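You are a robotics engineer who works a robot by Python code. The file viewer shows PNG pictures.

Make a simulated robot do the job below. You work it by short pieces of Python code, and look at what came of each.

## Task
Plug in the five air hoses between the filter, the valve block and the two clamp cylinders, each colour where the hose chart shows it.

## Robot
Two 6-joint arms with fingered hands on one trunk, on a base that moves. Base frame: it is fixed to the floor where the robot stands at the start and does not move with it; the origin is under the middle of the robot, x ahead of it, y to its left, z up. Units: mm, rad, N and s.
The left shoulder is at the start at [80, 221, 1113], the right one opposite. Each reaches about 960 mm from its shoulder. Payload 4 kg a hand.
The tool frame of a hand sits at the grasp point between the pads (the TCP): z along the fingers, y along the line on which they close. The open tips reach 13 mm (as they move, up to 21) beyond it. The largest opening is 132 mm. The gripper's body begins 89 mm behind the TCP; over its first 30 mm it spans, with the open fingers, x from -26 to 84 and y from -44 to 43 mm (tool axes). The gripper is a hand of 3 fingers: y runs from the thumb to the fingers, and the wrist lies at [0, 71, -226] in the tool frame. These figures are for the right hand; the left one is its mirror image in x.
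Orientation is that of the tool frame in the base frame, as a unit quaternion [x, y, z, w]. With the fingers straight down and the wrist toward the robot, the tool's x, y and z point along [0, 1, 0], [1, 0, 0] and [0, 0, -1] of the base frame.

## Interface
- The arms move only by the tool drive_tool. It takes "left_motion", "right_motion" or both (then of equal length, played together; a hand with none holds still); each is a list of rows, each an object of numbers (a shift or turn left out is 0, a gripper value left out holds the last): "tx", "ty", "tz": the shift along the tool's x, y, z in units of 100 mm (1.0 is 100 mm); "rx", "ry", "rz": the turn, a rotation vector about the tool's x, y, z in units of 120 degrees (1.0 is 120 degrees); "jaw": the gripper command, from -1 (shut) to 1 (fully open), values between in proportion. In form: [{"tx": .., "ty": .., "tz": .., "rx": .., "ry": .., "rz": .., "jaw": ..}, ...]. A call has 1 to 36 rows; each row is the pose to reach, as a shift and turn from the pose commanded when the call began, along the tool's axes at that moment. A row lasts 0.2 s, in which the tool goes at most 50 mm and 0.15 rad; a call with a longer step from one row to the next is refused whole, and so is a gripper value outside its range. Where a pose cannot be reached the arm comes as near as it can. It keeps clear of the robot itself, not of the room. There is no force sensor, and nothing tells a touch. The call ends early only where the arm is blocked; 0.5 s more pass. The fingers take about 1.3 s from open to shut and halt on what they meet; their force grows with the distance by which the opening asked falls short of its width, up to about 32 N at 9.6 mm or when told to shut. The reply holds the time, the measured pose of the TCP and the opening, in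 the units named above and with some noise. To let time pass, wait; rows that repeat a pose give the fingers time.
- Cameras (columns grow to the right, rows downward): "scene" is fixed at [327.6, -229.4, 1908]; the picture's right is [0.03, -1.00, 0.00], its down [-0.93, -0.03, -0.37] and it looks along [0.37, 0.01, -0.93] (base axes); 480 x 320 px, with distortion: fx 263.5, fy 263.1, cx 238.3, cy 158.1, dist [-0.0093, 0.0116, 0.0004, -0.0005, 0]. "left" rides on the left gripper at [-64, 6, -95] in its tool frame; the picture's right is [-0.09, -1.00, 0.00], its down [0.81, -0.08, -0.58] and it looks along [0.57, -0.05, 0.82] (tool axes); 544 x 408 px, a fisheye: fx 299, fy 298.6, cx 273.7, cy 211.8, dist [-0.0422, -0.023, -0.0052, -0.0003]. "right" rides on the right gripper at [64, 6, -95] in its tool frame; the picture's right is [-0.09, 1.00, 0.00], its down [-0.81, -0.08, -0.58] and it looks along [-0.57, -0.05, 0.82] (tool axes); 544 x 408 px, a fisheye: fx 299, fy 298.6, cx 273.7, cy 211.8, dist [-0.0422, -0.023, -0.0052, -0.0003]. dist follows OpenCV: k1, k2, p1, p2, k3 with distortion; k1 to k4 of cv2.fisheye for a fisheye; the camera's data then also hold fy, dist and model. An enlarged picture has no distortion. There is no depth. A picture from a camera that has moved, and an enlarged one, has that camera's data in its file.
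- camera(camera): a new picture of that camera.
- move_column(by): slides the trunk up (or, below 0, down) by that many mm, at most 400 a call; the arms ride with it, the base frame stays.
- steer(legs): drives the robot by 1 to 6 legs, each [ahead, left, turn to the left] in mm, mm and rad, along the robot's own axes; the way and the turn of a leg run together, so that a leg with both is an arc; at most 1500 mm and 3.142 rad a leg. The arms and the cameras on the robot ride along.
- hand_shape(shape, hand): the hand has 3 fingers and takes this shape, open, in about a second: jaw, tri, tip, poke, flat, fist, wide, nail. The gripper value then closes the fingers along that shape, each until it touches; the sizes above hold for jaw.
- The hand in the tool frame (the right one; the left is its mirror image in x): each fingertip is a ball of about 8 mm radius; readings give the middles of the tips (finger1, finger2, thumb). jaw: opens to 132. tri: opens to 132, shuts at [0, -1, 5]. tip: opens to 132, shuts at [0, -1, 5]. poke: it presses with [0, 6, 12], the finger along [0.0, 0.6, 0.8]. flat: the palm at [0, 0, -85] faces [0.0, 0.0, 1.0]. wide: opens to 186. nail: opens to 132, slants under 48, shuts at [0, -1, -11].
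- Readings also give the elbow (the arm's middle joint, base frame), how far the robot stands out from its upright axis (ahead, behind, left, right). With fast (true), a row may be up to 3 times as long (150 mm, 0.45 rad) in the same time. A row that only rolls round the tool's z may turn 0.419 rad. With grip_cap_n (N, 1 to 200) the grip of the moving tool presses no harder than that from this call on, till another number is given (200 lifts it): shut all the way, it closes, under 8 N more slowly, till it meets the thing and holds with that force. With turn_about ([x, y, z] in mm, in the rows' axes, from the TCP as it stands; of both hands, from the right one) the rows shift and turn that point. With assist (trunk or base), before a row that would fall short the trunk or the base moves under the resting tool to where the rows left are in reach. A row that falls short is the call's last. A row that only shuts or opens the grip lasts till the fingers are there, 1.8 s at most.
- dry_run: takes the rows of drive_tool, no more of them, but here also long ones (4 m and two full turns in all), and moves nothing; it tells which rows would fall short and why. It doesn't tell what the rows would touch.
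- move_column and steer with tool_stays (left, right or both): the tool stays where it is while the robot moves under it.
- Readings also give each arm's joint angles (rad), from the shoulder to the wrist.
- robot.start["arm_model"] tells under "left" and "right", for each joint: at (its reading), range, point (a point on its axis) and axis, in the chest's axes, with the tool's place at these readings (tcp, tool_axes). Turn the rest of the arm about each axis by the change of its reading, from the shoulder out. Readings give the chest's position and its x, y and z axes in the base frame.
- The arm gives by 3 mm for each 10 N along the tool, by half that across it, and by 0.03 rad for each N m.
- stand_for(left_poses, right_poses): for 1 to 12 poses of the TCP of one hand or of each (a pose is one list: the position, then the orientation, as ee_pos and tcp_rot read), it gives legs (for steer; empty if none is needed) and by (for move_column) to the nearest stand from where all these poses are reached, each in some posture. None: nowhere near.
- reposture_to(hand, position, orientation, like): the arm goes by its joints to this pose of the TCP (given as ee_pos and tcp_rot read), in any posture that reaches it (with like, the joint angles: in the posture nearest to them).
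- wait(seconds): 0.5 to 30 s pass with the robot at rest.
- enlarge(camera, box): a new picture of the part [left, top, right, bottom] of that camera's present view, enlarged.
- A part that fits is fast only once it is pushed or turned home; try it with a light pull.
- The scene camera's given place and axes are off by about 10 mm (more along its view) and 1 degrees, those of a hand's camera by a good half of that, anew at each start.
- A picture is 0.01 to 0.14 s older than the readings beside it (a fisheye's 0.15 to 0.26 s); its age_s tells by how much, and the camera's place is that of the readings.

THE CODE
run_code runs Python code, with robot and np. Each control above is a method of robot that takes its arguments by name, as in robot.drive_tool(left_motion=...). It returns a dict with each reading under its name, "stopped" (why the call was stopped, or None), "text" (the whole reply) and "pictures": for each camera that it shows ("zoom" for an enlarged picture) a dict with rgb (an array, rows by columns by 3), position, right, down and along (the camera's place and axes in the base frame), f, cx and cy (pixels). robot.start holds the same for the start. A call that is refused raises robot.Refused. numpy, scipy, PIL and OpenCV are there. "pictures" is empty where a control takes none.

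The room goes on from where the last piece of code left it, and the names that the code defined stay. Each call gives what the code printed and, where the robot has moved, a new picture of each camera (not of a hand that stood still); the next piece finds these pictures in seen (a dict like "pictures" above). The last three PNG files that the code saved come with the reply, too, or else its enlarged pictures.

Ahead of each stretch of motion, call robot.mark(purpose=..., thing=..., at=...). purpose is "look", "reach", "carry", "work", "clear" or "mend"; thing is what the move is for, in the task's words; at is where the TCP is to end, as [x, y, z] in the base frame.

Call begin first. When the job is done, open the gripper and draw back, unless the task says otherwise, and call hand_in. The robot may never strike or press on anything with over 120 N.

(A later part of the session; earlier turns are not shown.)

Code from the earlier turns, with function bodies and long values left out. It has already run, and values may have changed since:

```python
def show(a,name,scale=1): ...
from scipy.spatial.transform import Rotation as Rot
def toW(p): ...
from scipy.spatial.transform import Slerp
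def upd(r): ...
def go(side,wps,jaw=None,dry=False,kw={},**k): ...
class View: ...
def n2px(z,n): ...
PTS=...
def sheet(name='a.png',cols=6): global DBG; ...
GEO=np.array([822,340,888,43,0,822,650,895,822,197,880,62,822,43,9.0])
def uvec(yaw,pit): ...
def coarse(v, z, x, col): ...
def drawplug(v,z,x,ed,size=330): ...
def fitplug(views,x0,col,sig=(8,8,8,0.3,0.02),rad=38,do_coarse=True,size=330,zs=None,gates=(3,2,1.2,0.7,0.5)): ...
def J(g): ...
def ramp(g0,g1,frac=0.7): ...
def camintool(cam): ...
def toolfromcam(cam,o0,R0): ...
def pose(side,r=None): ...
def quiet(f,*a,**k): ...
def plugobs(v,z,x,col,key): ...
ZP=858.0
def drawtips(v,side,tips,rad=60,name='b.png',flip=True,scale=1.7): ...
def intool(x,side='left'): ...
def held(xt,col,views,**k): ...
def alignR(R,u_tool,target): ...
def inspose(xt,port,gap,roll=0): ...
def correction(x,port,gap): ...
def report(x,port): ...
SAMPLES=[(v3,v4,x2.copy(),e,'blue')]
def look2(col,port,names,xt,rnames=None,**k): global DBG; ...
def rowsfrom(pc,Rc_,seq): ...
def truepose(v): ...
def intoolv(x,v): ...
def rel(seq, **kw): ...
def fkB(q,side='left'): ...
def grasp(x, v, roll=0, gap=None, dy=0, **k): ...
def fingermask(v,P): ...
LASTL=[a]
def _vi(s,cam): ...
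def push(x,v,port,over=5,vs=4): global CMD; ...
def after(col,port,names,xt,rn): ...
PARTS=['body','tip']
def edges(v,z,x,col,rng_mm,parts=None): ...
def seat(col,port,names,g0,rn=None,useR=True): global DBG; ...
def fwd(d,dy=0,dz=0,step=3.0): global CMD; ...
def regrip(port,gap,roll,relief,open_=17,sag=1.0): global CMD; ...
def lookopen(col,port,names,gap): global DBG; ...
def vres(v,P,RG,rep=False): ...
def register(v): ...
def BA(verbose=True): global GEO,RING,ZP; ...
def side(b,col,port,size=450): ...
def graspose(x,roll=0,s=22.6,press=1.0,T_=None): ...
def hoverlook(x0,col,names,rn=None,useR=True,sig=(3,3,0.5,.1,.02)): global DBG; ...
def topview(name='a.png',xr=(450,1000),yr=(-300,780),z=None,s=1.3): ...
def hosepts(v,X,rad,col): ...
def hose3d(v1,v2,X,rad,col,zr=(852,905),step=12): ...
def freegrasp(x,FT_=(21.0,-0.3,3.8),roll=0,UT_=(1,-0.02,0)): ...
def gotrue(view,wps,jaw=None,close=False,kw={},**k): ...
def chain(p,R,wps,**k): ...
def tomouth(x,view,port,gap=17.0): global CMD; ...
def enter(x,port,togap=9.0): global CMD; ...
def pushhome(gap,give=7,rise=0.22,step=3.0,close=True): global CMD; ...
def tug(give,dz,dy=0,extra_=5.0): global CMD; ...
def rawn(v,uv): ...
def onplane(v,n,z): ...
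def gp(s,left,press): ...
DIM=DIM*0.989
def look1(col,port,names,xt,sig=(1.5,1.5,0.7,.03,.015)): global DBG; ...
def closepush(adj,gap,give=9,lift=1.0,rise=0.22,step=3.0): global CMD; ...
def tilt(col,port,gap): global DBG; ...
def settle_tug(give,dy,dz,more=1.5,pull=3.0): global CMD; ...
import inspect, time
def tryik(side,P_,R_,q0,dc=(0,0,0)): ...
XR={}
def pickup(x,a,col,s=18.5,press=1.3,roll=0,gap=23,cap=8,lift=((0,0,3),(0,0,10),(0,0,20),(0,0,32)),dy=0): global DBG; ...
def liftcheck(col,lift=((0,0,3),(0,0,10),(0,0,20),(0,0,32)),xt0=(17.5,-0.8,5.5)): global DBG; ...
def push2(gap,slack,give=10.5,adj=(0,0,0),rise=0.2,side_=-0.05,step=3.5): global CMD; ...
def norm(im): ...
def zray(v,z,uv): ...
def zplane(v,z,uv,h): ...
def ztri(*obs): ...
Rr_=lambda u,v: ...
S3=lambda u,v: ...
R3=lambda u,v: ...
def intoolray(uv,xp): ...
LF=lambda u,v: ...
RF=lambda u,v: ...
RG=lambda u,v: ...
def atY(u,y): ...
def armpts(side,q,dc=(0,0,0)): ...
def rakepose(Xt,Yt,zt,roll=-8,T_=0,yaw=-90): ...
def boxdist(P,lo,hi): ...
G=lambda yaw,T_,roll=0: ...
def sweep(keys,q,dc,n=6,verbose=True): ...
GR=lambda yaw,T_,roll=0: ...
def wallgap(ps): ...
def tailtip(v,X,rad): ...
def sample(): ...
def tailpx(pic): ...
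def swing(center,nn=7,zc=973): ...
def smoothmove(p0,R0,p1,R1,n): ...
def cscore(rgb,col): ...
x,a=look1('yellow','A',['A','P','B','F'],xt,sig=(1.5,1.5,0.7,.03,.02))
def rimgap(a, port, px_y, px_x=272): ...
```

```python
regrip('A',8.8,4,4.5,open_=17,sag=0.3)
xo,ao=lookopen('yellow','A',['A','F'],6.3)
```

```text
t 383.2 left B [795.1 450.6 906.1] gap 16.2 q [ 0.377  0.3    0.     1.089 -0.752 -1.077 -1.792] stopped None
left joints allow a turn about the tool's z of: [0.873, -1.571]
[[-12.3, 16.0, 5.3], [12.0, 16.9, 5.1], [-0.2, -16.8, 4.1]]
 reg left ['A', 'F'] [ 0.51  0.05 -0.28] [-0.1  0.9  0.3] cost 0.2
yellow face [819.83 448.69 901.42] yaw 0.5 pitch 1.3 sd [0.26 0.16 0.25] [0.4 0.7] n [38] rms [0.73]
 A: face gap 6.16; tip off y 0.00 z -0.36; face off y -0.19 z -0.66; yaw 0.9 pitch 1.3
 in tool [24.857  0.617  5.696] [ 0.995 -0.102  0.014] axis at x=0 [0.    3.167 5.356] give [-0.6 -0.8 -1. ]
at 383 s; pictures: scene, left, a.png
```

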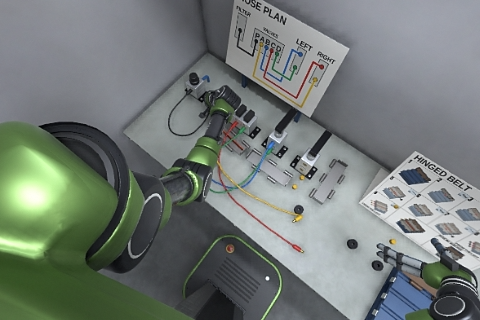

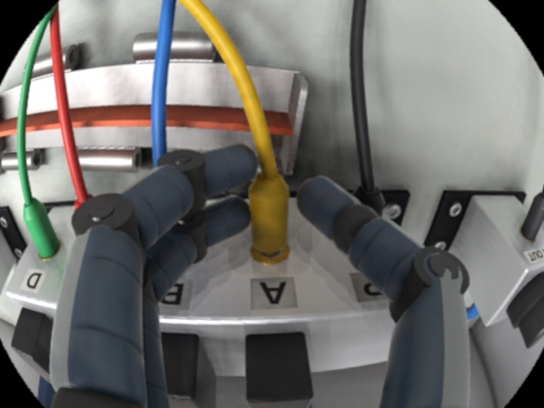

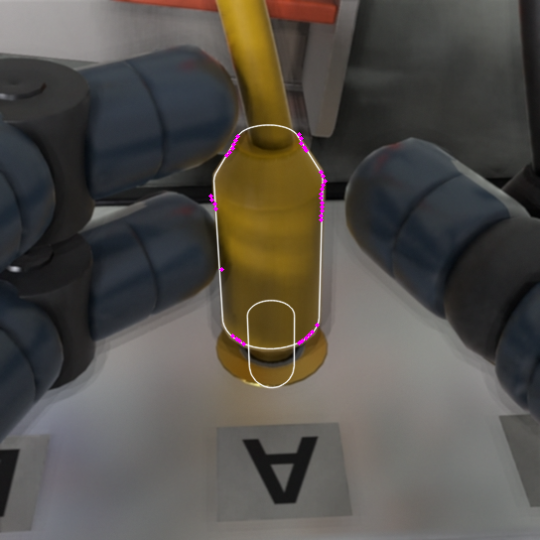

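```python
push2(6.2,0,give=11,adj=(2.5,-1.3,-0.8))
g=seat('yellow','A',['A','F'],3,useR=False)
```

```text
t 385.4 left B [804.1 449.4 906.6] gap 9.5 q [ 0.361  0.353  0.     1.009 -0.766 -1.082 -1.765] stopped None
left joints allow a turn about the tool's z of: [0.873, -1.047]
 moved [ 9.   -1.22  0.53] [[-11.9, 12.2, 5.7], [12.4, 13.6, 4.6], [0.0, -11.0, 3.2]]
 A gap by rim -1.50 hand [804.4 449.2 906.5] give [ 9.7 -0.7  0.3] face in tool x 23.0 chest [ 264.1  -44.4 1572.6]
at 385 s; pictures: scene, left, b.png
```

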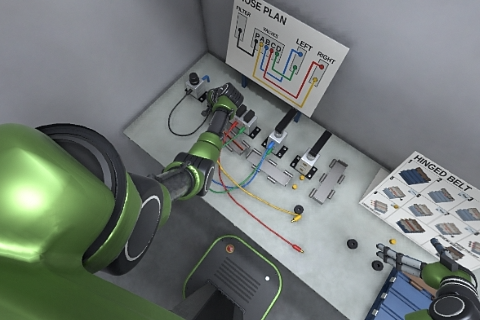

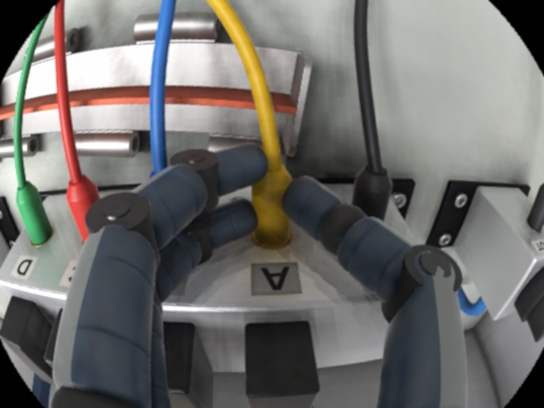

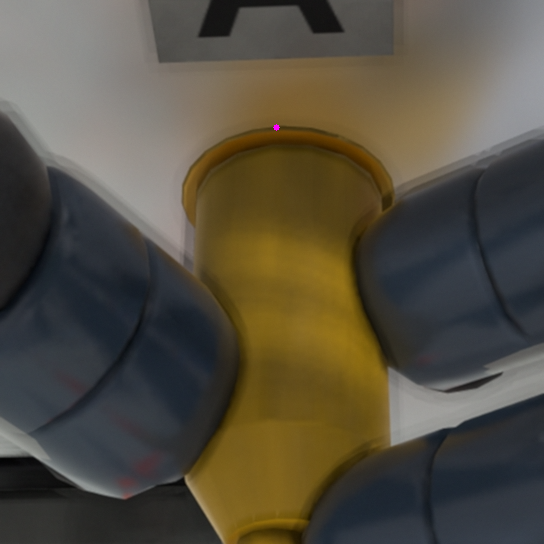

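```python
settle_tug(9.7,-0.7,0.3,more=1.5,pull=6.5)
g=seat('yellow','A',['A','F'],3,useR=False)
vs=topview('a.png',xr=(480,860),yr=(-260,300),s=2.2)
DBG=[]; xT,e=fitplug([vs],[650,-72,ZP,np.radians(158),0],'yellow',size=400,sig=(8,8,0.1,.2,.01))
XR['red'],e=fitplug([vs],[568,-147,ZP,np.radians(-87),0],'red',size=400,sig=(8,8,0.1,.2,.01)); sheet('c.png',cols=2)
```

```text
t 386.7 left B [804.1 451.  906.4] gap 9.4 q [ 0.37   0.314  0.     1.072 -0.756 -1.077 -1.778] stopped None
left joints allow a turn about the tool's z of: [0.873, -1.396]
 moved [-0.    1.53 -0.26] [[-11.9, 12.2, 5.7], [12.4, 13.6, 4.6], [0.0, -11.0, 3.2]]
 A gap by rim -1.30 hand [804.2 450.7 906.1] give [-6.4 -1.4  0.4] face in tool x 23.0 chest [ 271.2  -43.7 1574.6]
yellow face [647.13 -66.01 859.11] yaw 159.3 pitch -0.0 sd [0.27 0.16 0.1 ] [0.4 0.6] n [132] rms [0.14]
red face [ 567.29 -146.23  859.1 ] yaw -84.9 pitch 0.0 sd [0.13 0.25 0.1 ] [0.4 0.6] n [155] rms [0.26]
at 387 s; pictures: scene, b.png, a.png, c.png
```

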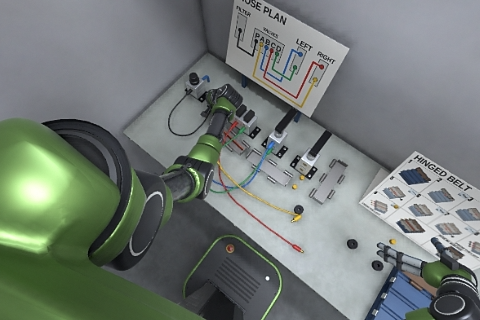

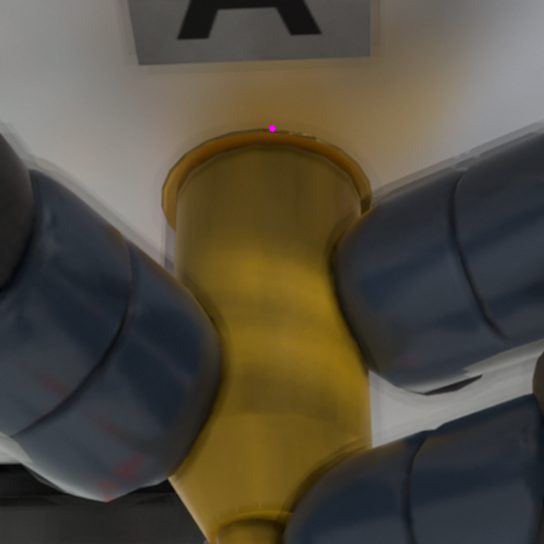

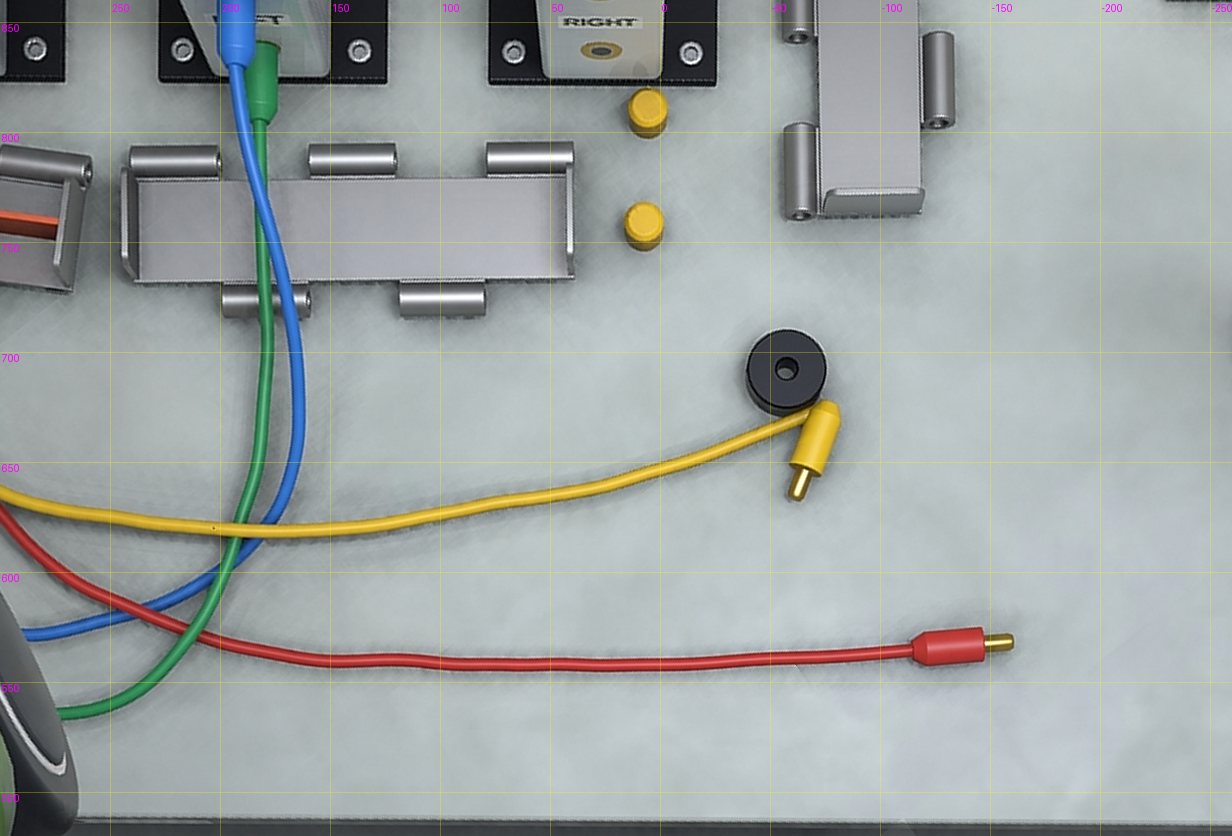

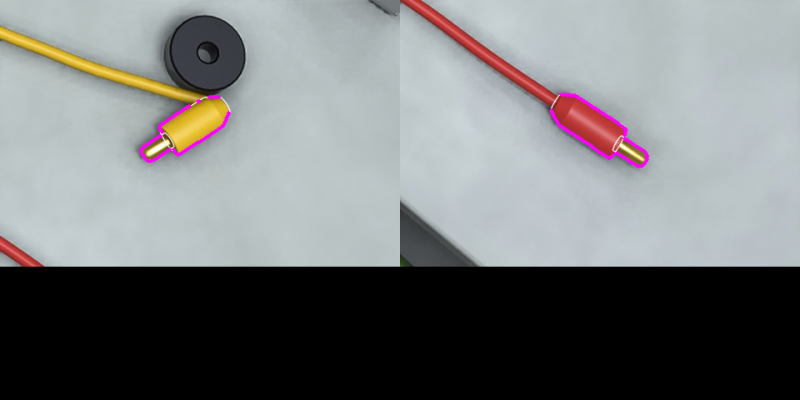

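```python
def thumbpose(c,yaw=-97,roll=-15,ty=-43.5):
    R=GR(yaw,0,roll); return np.array(c,float)-R@np.array([0,ty,4.]),R
uT=uvec(xT[3],0); JT=xT[:3]-uT*31.85
def thumbat(JT,th,al=40,lat=11.8,z=860.3):
    return np.r_[(JT+uvec(th,0)*al+uvec(th-np.pi/2,0)*lat)[:2],z]
c0=thumbat(JT,xT[3],41,16.5); P0,R0_=thumbpose(c0); print(JT,c0,P0)
robot.mark(purpose='clear',thing='yellow hose plug in port A',at=list(map(float,toW([795,450,940]))))
r=rel([([0,0,0],J(20))])
p,R=pose('left')
wps=[(p+[-3,0,30],R,12),(np.array([745,410,985.]),GR(-10,2,0),30),(np.array([625,20,975.]),GR(-88,0,-13),45),(P0+[0,0,32],R0_,22)]
ps,q=chain(p,R,wps,smooth=8,w=0.14); n=len(ps)
robot.mark(purpose='reach',thing='free plug of the yellow hose',at=list(map(float,toW(P0))))
r=go('left',wps,jaw=[None]*7+list(np.linspace(J(24),J(70),6))+[J(70)]*(n-13),smooth=8,w=0.14); print(r['left_fingertips'])
time.sleep(0.8)
a=View('left'); DBG=[]
x,e=fitplug([a],xT,'yellow',size=500,sig=(4,4,0.05,.1,.01)); print(intoolv(x,a)); sheet('a.png',cols=1)
```

```text
[676.918 -77.283 859.106] [644.416 -47.335 860.3  ] [603.739 -42.341 875.422]
t 388.7 left B [798.  450.  906.1] gap 19.4 q [ 0.37   0.307  0.     1.079 -0.754 -1.079 -1.784] stopped None
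left joints allow a turn about the tool's z of: [0.873, -1.396]
 moved [-6.02 -1.   -0.23] [[-12.1, 17.8, 5.0], [11.1, 18.1, 5.9], [0.0, -19.2, 3.5]]
22 0.447 [-0.731 -0.112  0.     1.636 -0.255 -1.167 -2.5  ]
t 394.3 left B [602.9 -45.7 908.5] gap 70.5 q [-0.745 -0.112  0.     1.641 -0.262 -1.173 -2.485] stopped None
left joints allow a turn about the tool's z of: [0.349, -1.396]
 rows 22 err [-0.8 -3.3  1.1] rot [ 0.001 -0.002 -0.001]
[[-13.0, 42.5, 5.4], [12.0, 43.8, 5.8], [0.6, -44.1, 3.8]]
yellow face [649.05 -58.57 859.11] yaw 166.3 pitch -0.0 sd [3.91 2.32 0.05] [4.8 0.6] n [1] rms [0.3]
(array([  7.189, -58.461,  35.532]), array([-0.116,  0.96 ,  0.256]))
at 394 s; pictures: scene, left, a.png
```

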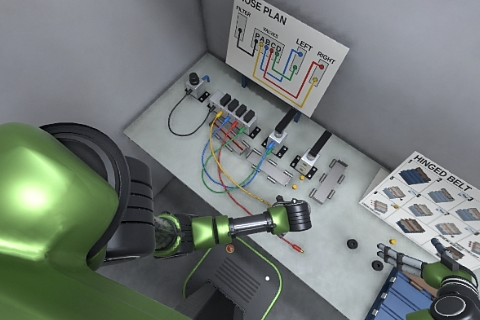

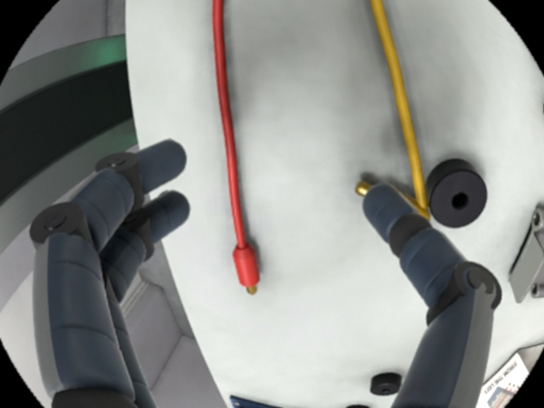

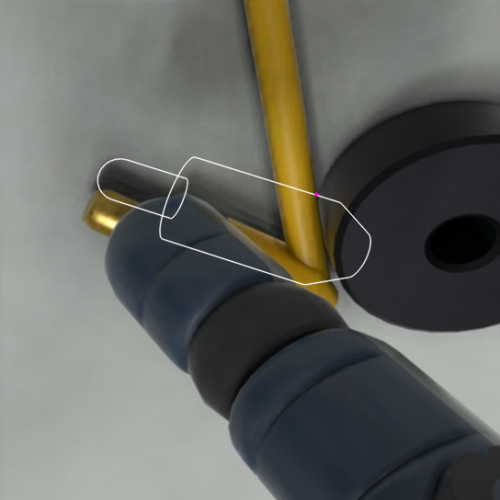

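```python
DBG=[]
xr,e=fitplug([a],XR['red'],'red',size=500,sig=(4,4,0.05,.1,.01)); print(xr[:3]-XR['red'][:3])
z=a.zoom(xT[:3]+uT*0,38); drawplug(a,z,xT,[],500); sheet('a.png',cols=2)
```

```text
red face [ 567.55 -147.68  859.11] yaw -84.3 pitch 0.9 sd [0.06 0.14 0.05] [0.3 0.4] n [82] rms [0.34]
[ 0.267 -1.449  0.004]
at 394 s; pictures: a.png
```

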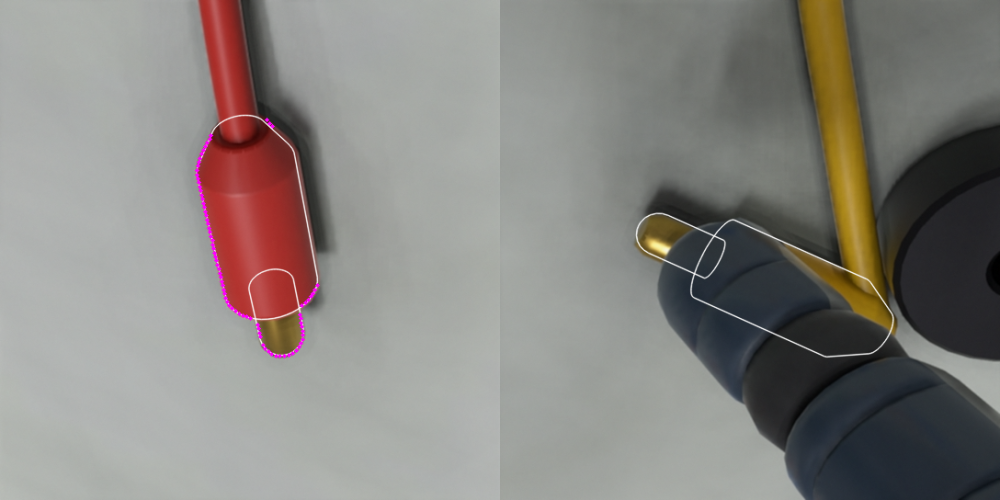

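```python
JT2=JT+[0,-0.7,0]
p,R=pose('left')
c0=thumbat(JT2,xT[3],41,16.5); P0,R0_=thumbpose(c0)
wps=[(P0+[0,0,16],R0_,12),(P0,R0_,7)]
for th in np.radians(np.linspace(np.degrees(xT[3])+6,263,9)):
    wps.append((thumbpose(thumbat(JT2,th,40.5,12.3))[0],R0_,8))
robot.mark(purpose='work',thing='swing the folded yellow plug straight with the thumb',at=list(map(float,toW(wps[-1][0]))))
ps,q=chain(p,R,wps,smooth=1.5)
r=go('left',wps,smooth=1.5)
time.sleep(0.8)
a=View('left'); b=View('right'); 
show(np.hstack([a.pic['rgb'][::-1,::-1],b.pic['rgb'][::-1,::-1]]),'b.png',1.6)
z=a.zoom(np.array([672,-100,ZP]),50); show(z['rgb'][::-1,::-1],'a.png')
```

```text
16 0.512 [-0.84   0.066  0.     1.348 -0.307 -1.09  -2.351]
t 398.2 left B [ 619.4 -109.8  875.6] gap 68.5 q [-0.843  0.059  0.     1.36  -0.314 -1.093 -2.346] stopped None
left joints allow a turn about the tool's z of: [0.349, -5.585]
 rows 16 err [0.4 1.9 0.3] rot [ 0.    -0.003  0.   ]
at 398 s; pictures: scene, left, b.png, a.png
```

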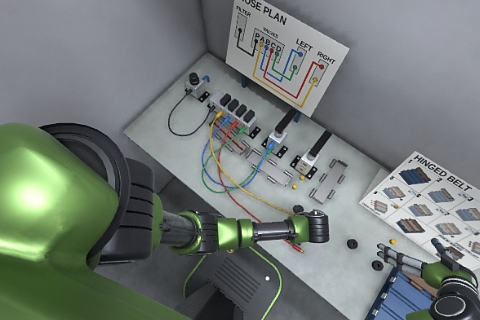

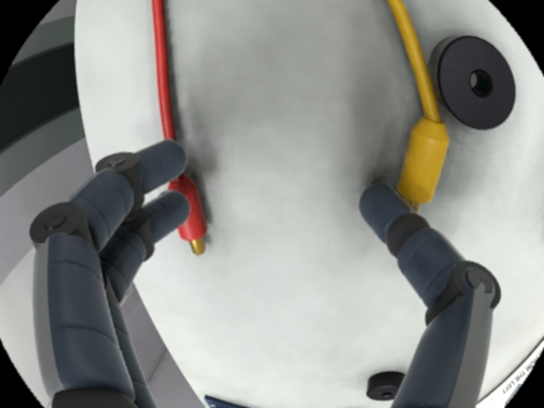

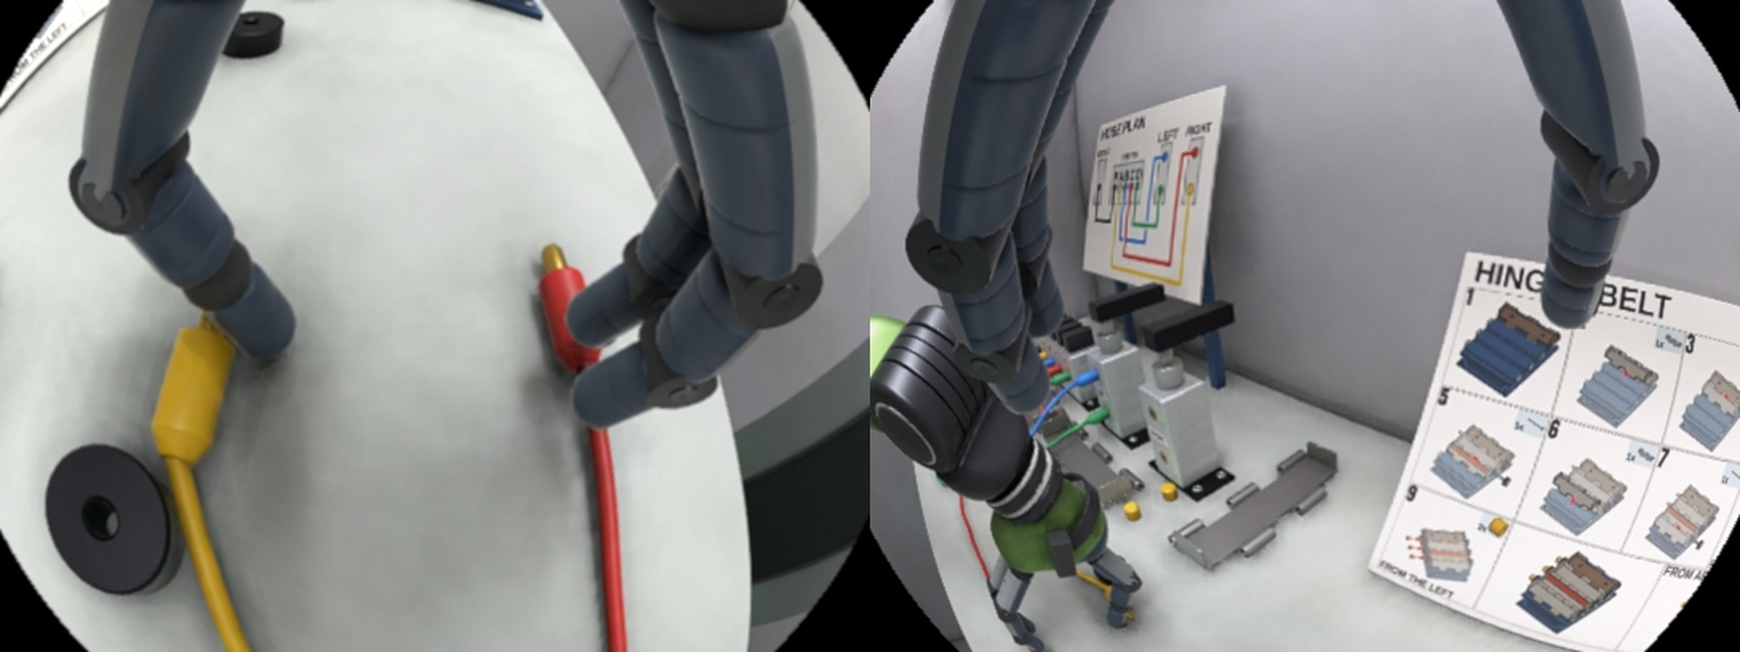

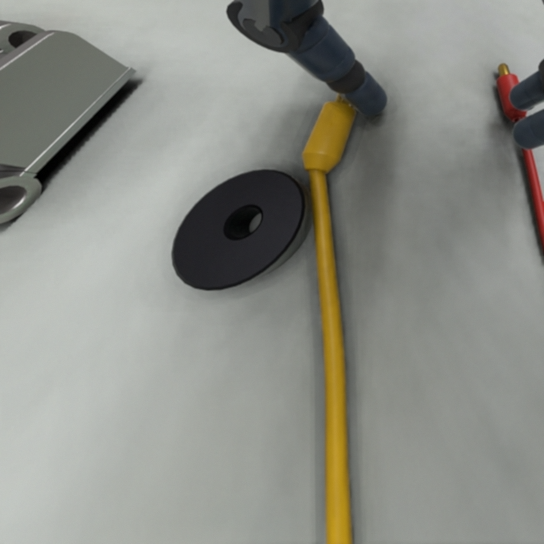

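```python
DBG=[]; PARTS[:]=['body']
xy,e=fitplug([a],[673,-108,ZP,np.radians(-97),0],'yellow',size=500,sig=(5,5,0.05,.2,.01)); PARTS[:]=['body','tip']
pg,Rg=graspose(xy,0,s=18,press=1.3); print(pg)
robot.mark(purpose='reach',thing='free plug of the yellow hose',at=list(map(float,toW(pg))))
p,R=pose('left')
Rm=Slerp([0,1],Rot.from_matrix([R,Rg]))(0.25).as_matrix()
wps=[(p+[-1,0,24],Rm,10),(pg+[0,0,33],Rg,12)]
ps,q=chain(p,R,wps,smooth=5); n=len(ps)
jw=[None,None]+list(np.linspace(J(60),J(24),n-4))+[J(24)]*2
r=go('left',wps,jaw=jw,smooth=5)
time.sleep(0.9)
a=View('left'); DBG=[]
x,e=fitplug([a],xy,'yellow',size=500,sig=(4,4,3,.1,.01)); print(intoolv(x,a))
x2,e=fitplug([a],xy,'yellow',size=500,sig=(4,4,0.02,.1,.01)); print(intoolv(x2,a)); sheet('a.png',cols=2)
```

```text
yellow face [ 674.77 -107.38  859.12] yaw -93.6 pitch -0.3 sd [0.04 0.1  0.05] [0.2 0.5] n [110] rms [0.53]
[675.506 -89.14  865.235]
10 0.652 [-0.784 -0.016  0.     1.477 -0.504 -0.939 -2.24 ]
t 401.0 left B [673.6 -90.2 897.1] gap 23.3 q [-0.789 -0.014  0.     1.477 -0.504 -0.944 -2.236] stopped None
left joints allow a turn about the tool's z of: [0.524, -2.269]
 rows 10 err [-1.9 -1.  -1.2] rot [-0.003  0.007  0.   ]
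yellow face [ 672.14 -107.8   861.29] yaw -91.1 pitch 0.7 sd [0.03 0.23 0.36] [0.1 0.5] n [135] rms [0.51]
(array([16.327,  0.117, 36.435]), array([ 0.999, -0.042,  0.025]))
yellow face [ 672.17 -109.14  859.12] yaw -91.3 pitch 0.8 sd [0.03 0.11 0.02] [0.1 0.5] n [136] rms [0.68]
(array([17.573, -0.019, 38.648]), array([ 0.999, -0.04 ,  0.023]))
at 401 s; pictures: scene, left, a.png
```

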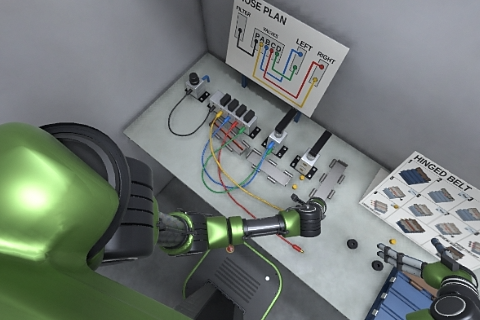

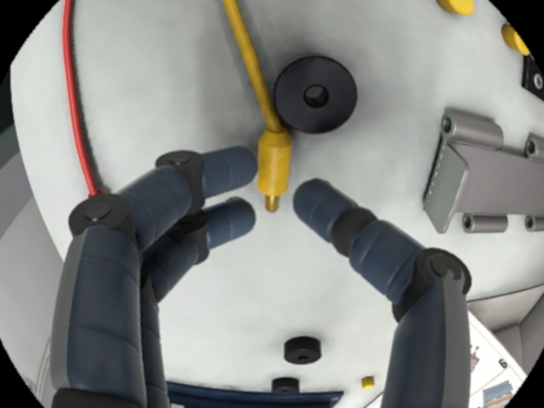

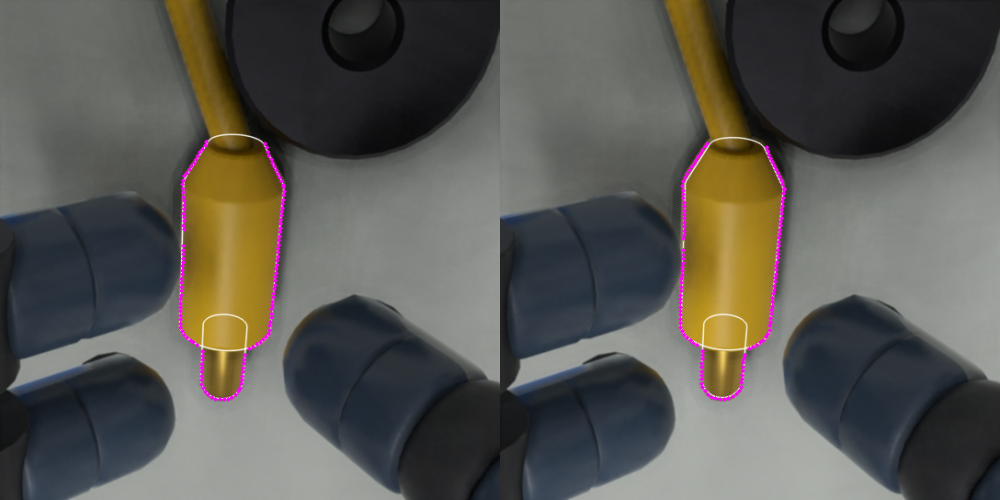

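```python
r=upd(robot.wait(seconds=0.5)); print(r['left_finger_gap'],r['left_fingertips'],r['left_shape'])
A=robot.camera(camera='left')['pictures']['left']['rgb']; show(A,'a.png')
print(jw)
```

```text
23.9 [[-11.8, 19.4, 4.9], [11.9, 20.2, 5.4], [0.6, -21.4, 4.1]] tip
[None, None, np.float64(-0.09090909090909094), np.float64(-0.2), np.float64(-0.3090909090909091), np.float64(-0.4181818181818182), np.float64(-0.5272727272727273), np.float64(-0.6363636363636364), -0.6363636363636364, -0.6363636363636364]
at 402 s; pictures: scene, a.png
```

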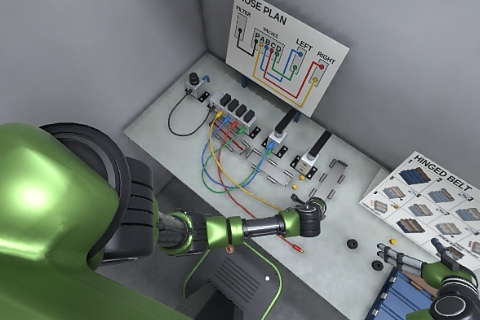

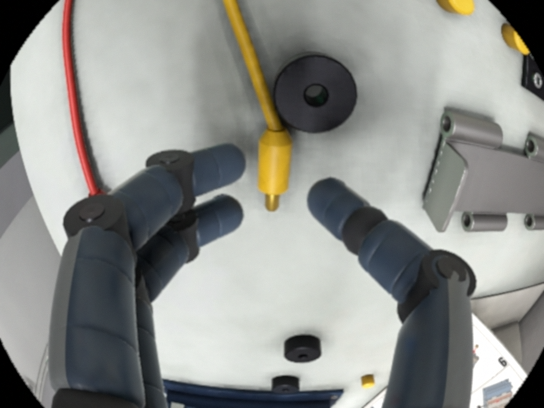

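```python
a=View('left'); DBG=[]
x,e=fitplug([a],x2,'yellow',size=500,sig=(4,4,3,.1,.01)); print(intoolv(x,a))
x2,e=fitplug([a],x2,'yellow',size=500,sig=(4,4,0.02,.1,.01)); print(intoolv(x2,a))
xx=(x+2*x2)/3; xx[2]=859.2; xx[4]=0
if pickup(xx,a,'yellow',s=18.5,gap=23) is not None:
    robot.mark(purpose='carry',thing='free plug of the yellow hose to the lower port of RIGHT',at=list(map(float,toW([783,26,897]))))
    xt=liftcheck('yellow',lift=((0,0,3),(-1,0,10),(-2,1,20),(-3,3,34)))
```

```text
yellow face [ 671.72 -107.89  861.15] yaw -91.1 pitch 1.0 sd [0.04 0.21 0.33] [0.1 0.4] n [138] rms [0.35]
(array([15.904,  0.22 , 36.89 ]), array([ 0.999, -0.043,  0.021]))
yellow face [ 671.73 -109.15  859.13] yaw -91.3 pitch 1.7 sd [0.03 0.1  0.02] [0.1 0.5] n [140] rms [0.82]
(array([17.08 ,  0.121, 38.956]), array([ 0.999, -0.04 ,  0.01 ]))
t 404.3 left B [673.5 -89.4 865.5] gap 11.7 q [-0.799  0.007  0.     1.356 -0.576 -0.881 -2.121] stopped None
left joints allow a turn about the tool's z of: [0.524, -5.585]
[[-11.8, 12.8, 4.6], [12.4, 12.9, 5.0], [-0.3, -13.8, 3.6]] 7
t 405.7 left B [670.2 -85.8 898.8] gap 11.1 q [-0.801 -0.03   0.     1.497 -0.539 -0.976 -2.178] stopped None
left joints allow a turn about the tool's z of: [0.524, -2.094]
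 moved [-3.37  3.64 33.32] [[-11.8, 12.8, 4.6], [12.4, 12.9, 5.0], [0.9, -14.0, 4.2]]
yellow face [ 670.7  -105.67  893.46] yaw -86.7 pitch 1.4 sd [0.05 0.3  0.34] [0.2 0.6] n [77] rms [0.36]
 in tool [19.7  -0.89  5.93] [ 0.997 -0.076  0.006]
at 406 s; pictures: scene, left, a.png
```

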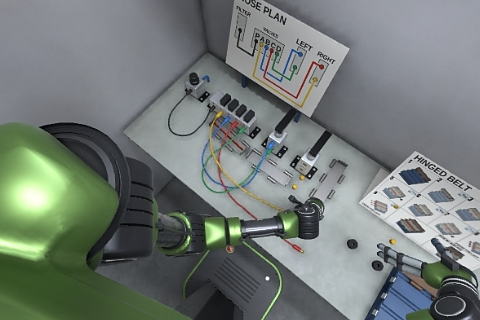

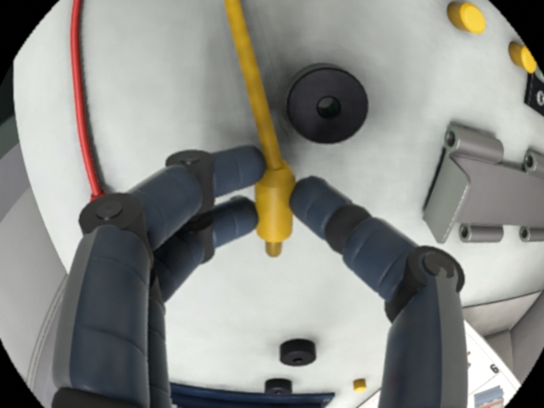

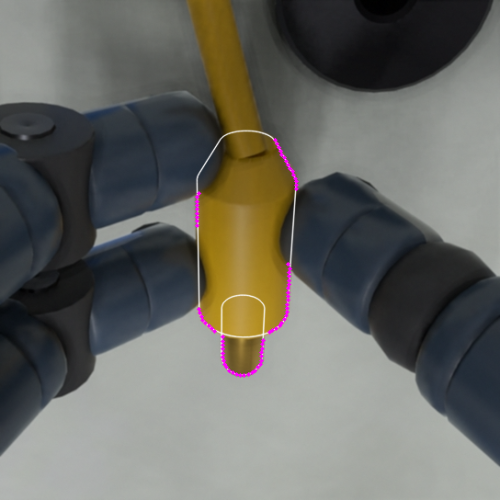

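```python
pi_,Ri=inspose(xt,'Rl',23,3); print(pi_)
p,R=pose('left')
wps=[(np.array([668,-55,935.]),GR(-68,2,0),22),(np.array([710,12,945.]),GR(-24,2,2),24),(pi_+[-20,-2,22],Ri,18),(pi_+[0,-1.5,0.5],Ri,8)]
ps,q=chain(p,R,wps,smooth=8,w=0.12)
r=go('left',wps,smooth=8,w=0.12)
time.sleep(0.9)
A=robot.camera(camera='left')['pictures']['left']['rgb']; B=robot.camera(camera='right')['pictures']['right']['rgb']
show(np.hstack([A[::-1,::-1],B[::-1,::-1]]),'b.png',1.6)
x=look2('yellow','Rl',['Rl','Ru','Lu'],xt,rnames=['Rl','Ru'],do_coarse=False,sig=(2,2,2,.04,.03)); a=SAMPLES[-1][0]; print(intoolv(x,a))
```

```text
[780.762  27.061 897.862]
19 0.262 [-0.516  0.367  0.     0.964 -0.678 -1.659 -1.108]
t 409.8 left B [781.5  26.6 898.9] gap 11.1 q [-0.522  0.36   0.     0.984 -0.679 -1.669 -1.11 ] stopped None
left joints allow a turn about the tool's z of: [1.745, -4.363]
 rows 19 err [0.8 1.1 0.5] rot [ 0.001  0.    -0.003]
 reg left ['Rl', 'Ru'] [-0.59  0.17 -0.51] [ 0.2 -0.5  0.2] cost 1.0
 reg right ['Rl', 'Ru'] [-0.22  0.09  0.09] [-0.4 -0.9 -0. ] cost 0.2
yellow face [801.43  25.47 893.12] yaw -0.8 pitch 1.0 sd [0.57 0.08 0.63] [0.3 0.7] n [42, 0] rms [0.55, None]
 Rl: face gap 22.07; tip off y -1.26 z 1.32; face off y -1.15 z 1.09; yaw -0.5 pitch 1.0
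 in tool [19.91  -0.243  5.813] [ 0.997 -0.071 -0.012]
(array([20.016, -0.921,  6.314]), array([ 0.997, -0.072, -0.013]))
at 410 s; pictures: scene, left, b.png, a.png
```

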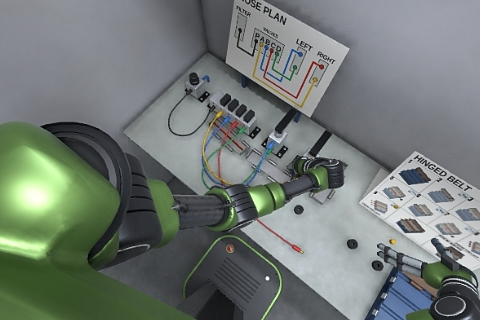

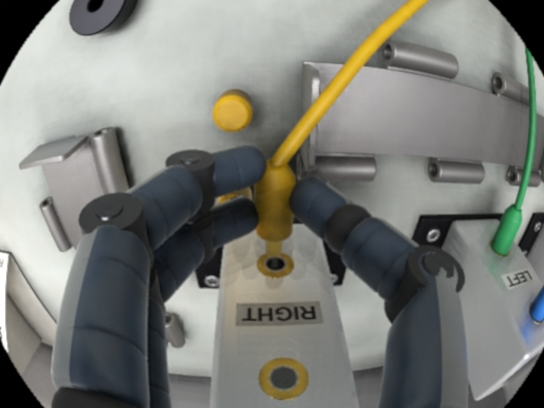

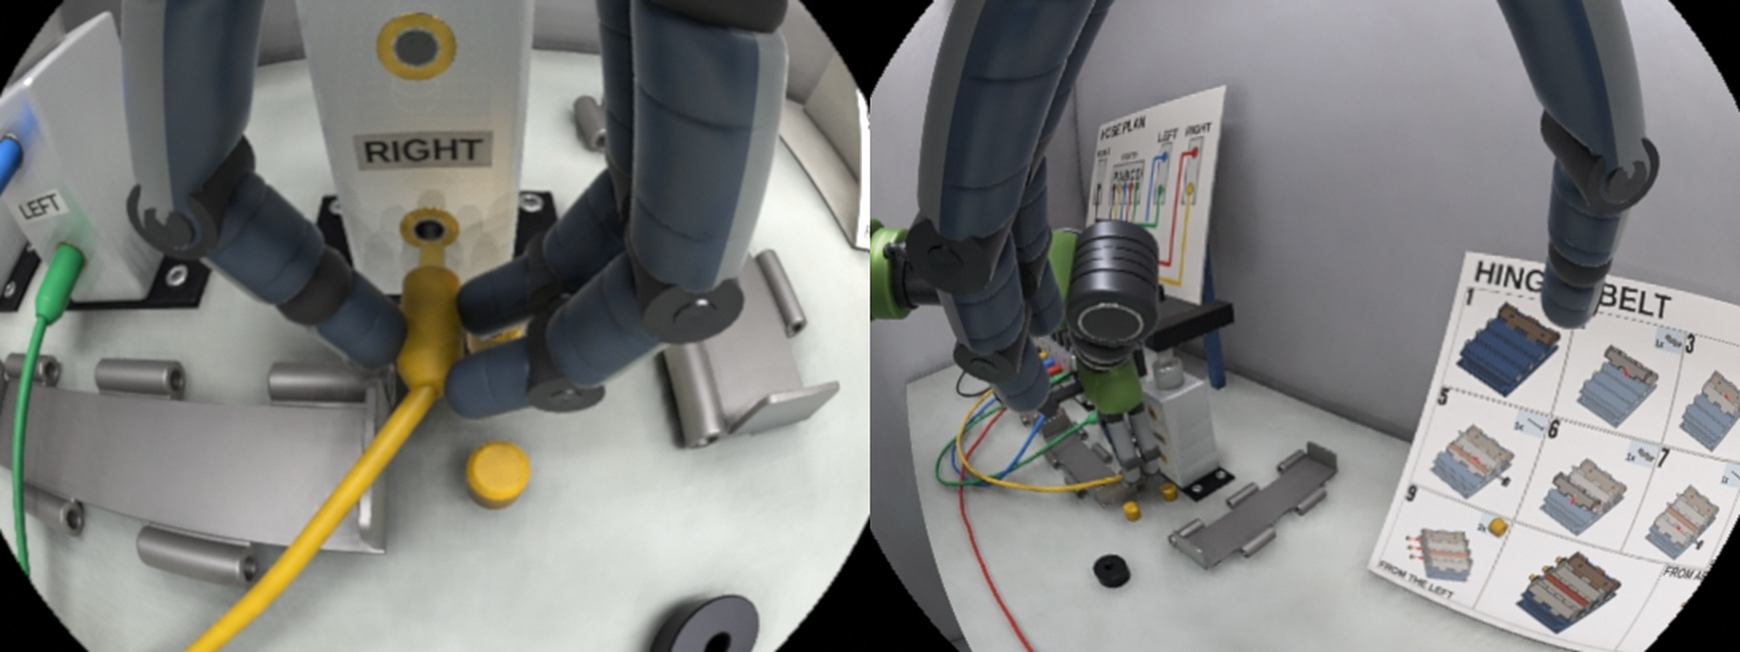

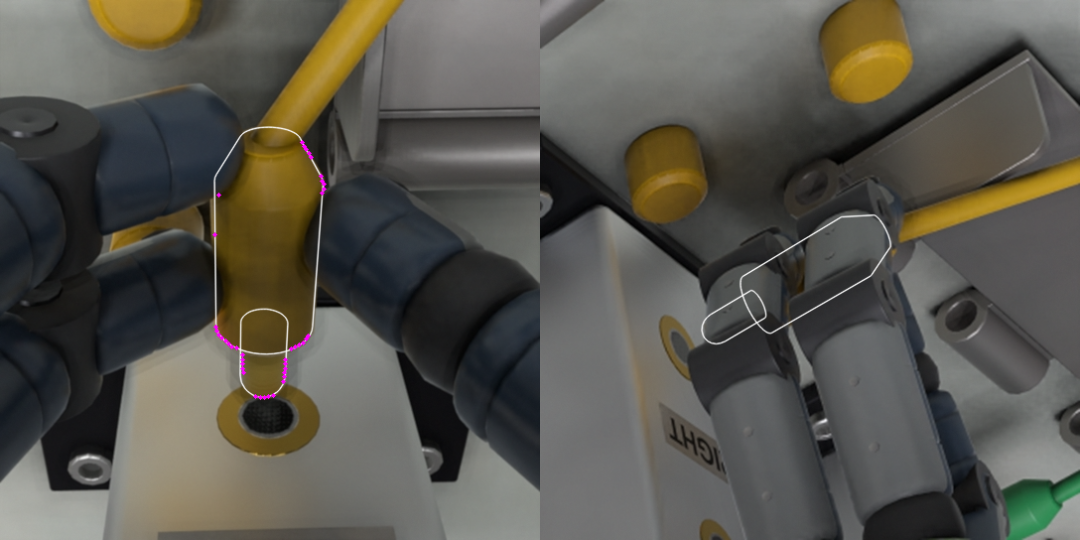

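```python
robot.mark(purpose='work',thing='yellow hose plug into the lower port of RIGHT',at=list(map(float,toW([801,26,897]))))
xt=tomouth(x,a,'Rl',16.5)
time.sleep(0.3)
x,a=look1('yellow','Rl',['Rl','Ru'],xt,sig=(1.5,1.5,0.7,.03,.02))
```

```text
t 410.7 left B [787.   27.5 898.6] gap 11.1 q [-0.508  0.394  0.     0.927 -0.67  -1.662 -1.112] stopped None
left joints allow a turn about the tool's z of: [1.745, -4.363]
 reg left ['Rl', 'Ru'] [-0.68 -0.27  1.43] [ 0.2 -0.3  0.4] cost 2.7
yellow face [807.92  26.67 890.23] yaw -0.3 pitch 1.1 sd [0.48 0.09 0.53] [0.3 0.9] n [42] rms [0.86]
 Rl: face gap 15.59; tip off y 0.09 z -1.54; face off y 0.08 z -1.80; yaw 0.0 pitch 1.1
 true in tool [20.46 -0.99  6.69] [ 0.997 -0.071 -0.033]
at 411 s; pictures: scene, left, a.png
```

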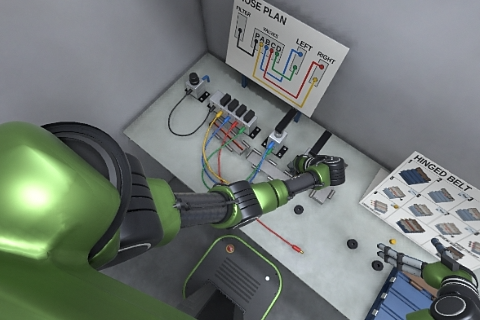

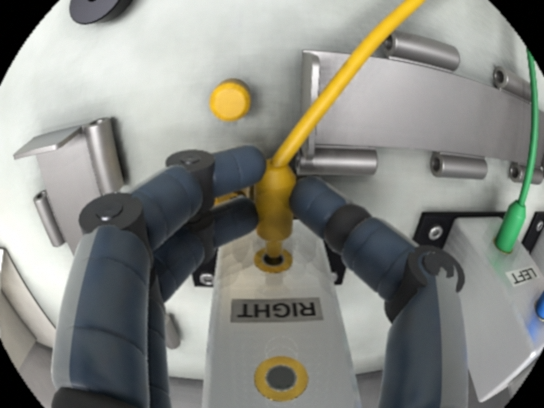

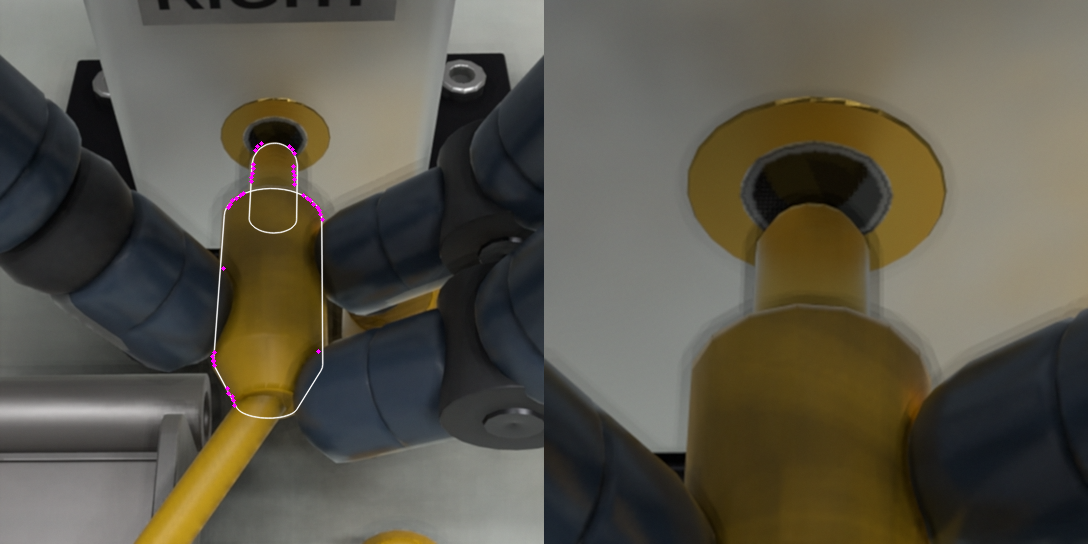

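```python
CMD=truepose(a)[0]
xx=x.copy(); xx[2]+=0.25; xx[0]-=0.2
enter(xx,'Rl',togap=4.3)
g=seat('yellow','Rl',['Rl','Ru'],7,rn=['Ru'])
xx=tilt('yellow','Rl',6.5)
```

```text
t 412.6 left B [798.6  27.4 899.1] gap 11.1 q [-0.499  0.431  0.     0.873 -0.672 -1.644 -1.11 ] stopped None
left joints allow a turn about the tool's z of: [1.745, -4.363]
 moved [11.64 -0.06  0.49] [[-11.8, 12.8, 4.6], [12.4, 12.9, 5.0], [0.8, -13.2, 3.6]]
 Rl gap by rim -1.30 hand [796.8  26.8 898.6] give [ 2.2 -0.1 -0.1] face in tool x 28.0 chest [ 267.8  -46.6 1574.2]
yellow face [815.75  26.37 892.05] yaw 0.0 pitch -1.9 sd [0.33 0.21 0.27] [0.5 1.7] n [27] rms [0.66]
 Rl: face gap 7.76; tip off y -0.08 z -0.40; face off y -0.17 z 0.02; yaw 0.4 pitch -1.9
 in tool [19.021 -0.705  6.177] [ 0.997 -0.074  0.016]
at 413 s; pictures: scene, left, b.png, a.png
```

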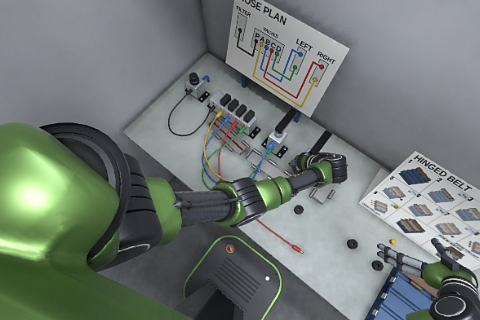

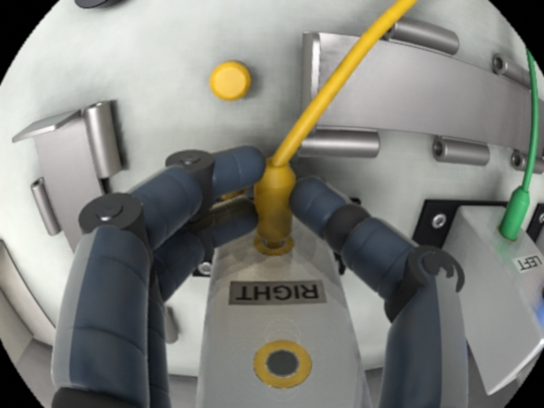

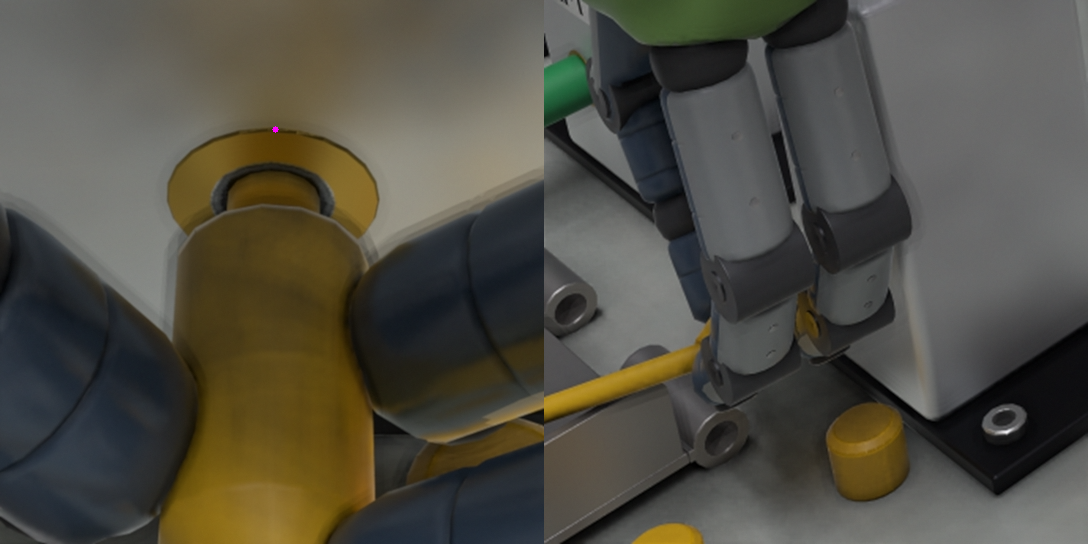

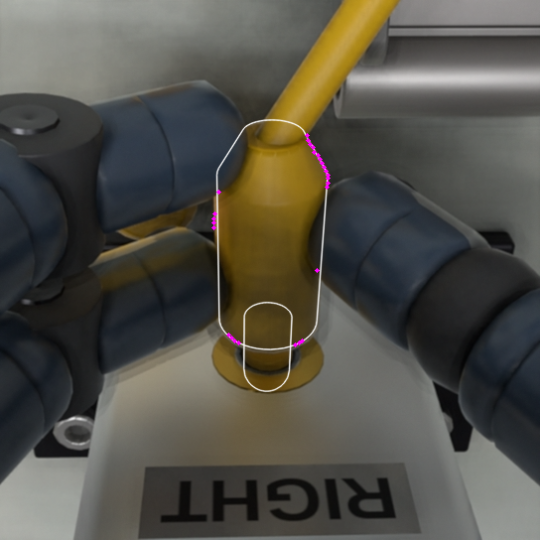

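```python
print(rimgap(LASTL[0],'Rl',206))
regrip('Rl',9.0,2,2.2,sag=0.6)
xo,ao=lookopen('yellow','Rl',['Rl','Ru'],7.0)
```

```text
6.9999999999999645
t 413.9 left B [792.4  29.2 895.5] gap 15.3 q [-0.504  0.358  0.     0.979 -0.677 -1.62  -1.108] stopped None
left joints allow a turn about the tool's z of: [1.745, -4.363]
[[-12.2, 15.4, 4.7], [12.6, 16.8, 6.0], [0.6, -15.4, 3.5]]
 reg left ['Ru'] [-0.94 -0.39 -0.3 ] [ 0.1 -0.6  0.3] cost 0.5
yellow face [817.48  26.29 891.44] yaw -0.2 pitch 1.0 sd [0.27 0.09 0.25] [0.3 0.8] n [39] rms [0.87]
 Rl: face gap 6.03; tip off y -0.20 z -0.38; face off y -0.24 z -0.59; yaw 0.2 pitch 1.0
 in tool [25.505 -0.298  4.848] [ 0.996 -0.089  0.017] axis at x=0 [0.    1.973 4.407] give [-0.2  0.  -0.5]
at 414 s; pictures: scene, left, a.png
```

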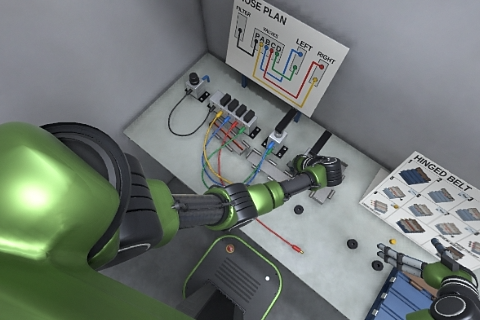

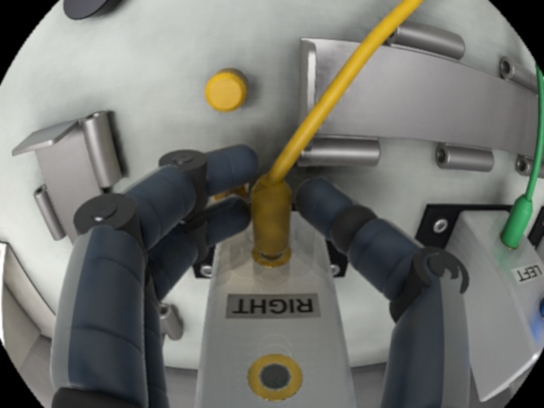

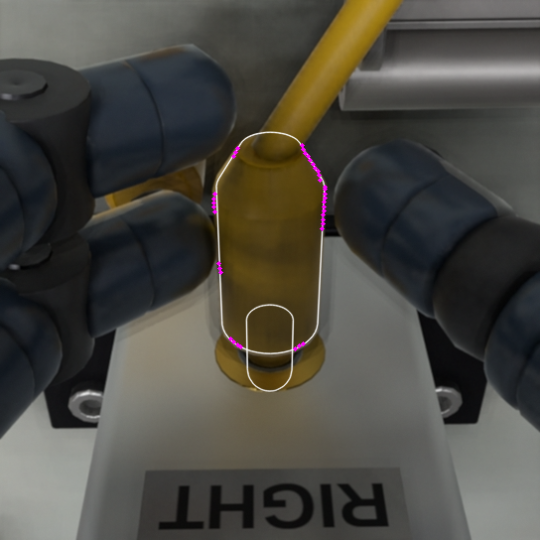

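```python
push2(6.3,0,give=11,adj=(3.0,-0.4,0))
g=seat('yellow','Rl',['Rl','Ru'],3,rn=['Ru'])
```

```text
t 416.2 left B [801.2  28.6 894.9] gap 11.0 q [-0.494  0.415  0.     0.885 -0.682 -1.599 -1.105] stopped None
left joints allow a turn about the tool's z of: [1.745, -4.363]
 moved [ 8.79 -0.62 -0.57] [[-11.7, 10.4, 4.7], [11.6, 13.0, 5.4], [0.1, -12.2, 2.4]]
 Rl gap by rim 0.90 hand [800.1  28.5 894.9] give [11.8 -1.4  2.3] face in tool x 22.5 chest [ 265.6  -46.5 1574.2]
at 416 s; pictures: scene, left, b.png
```

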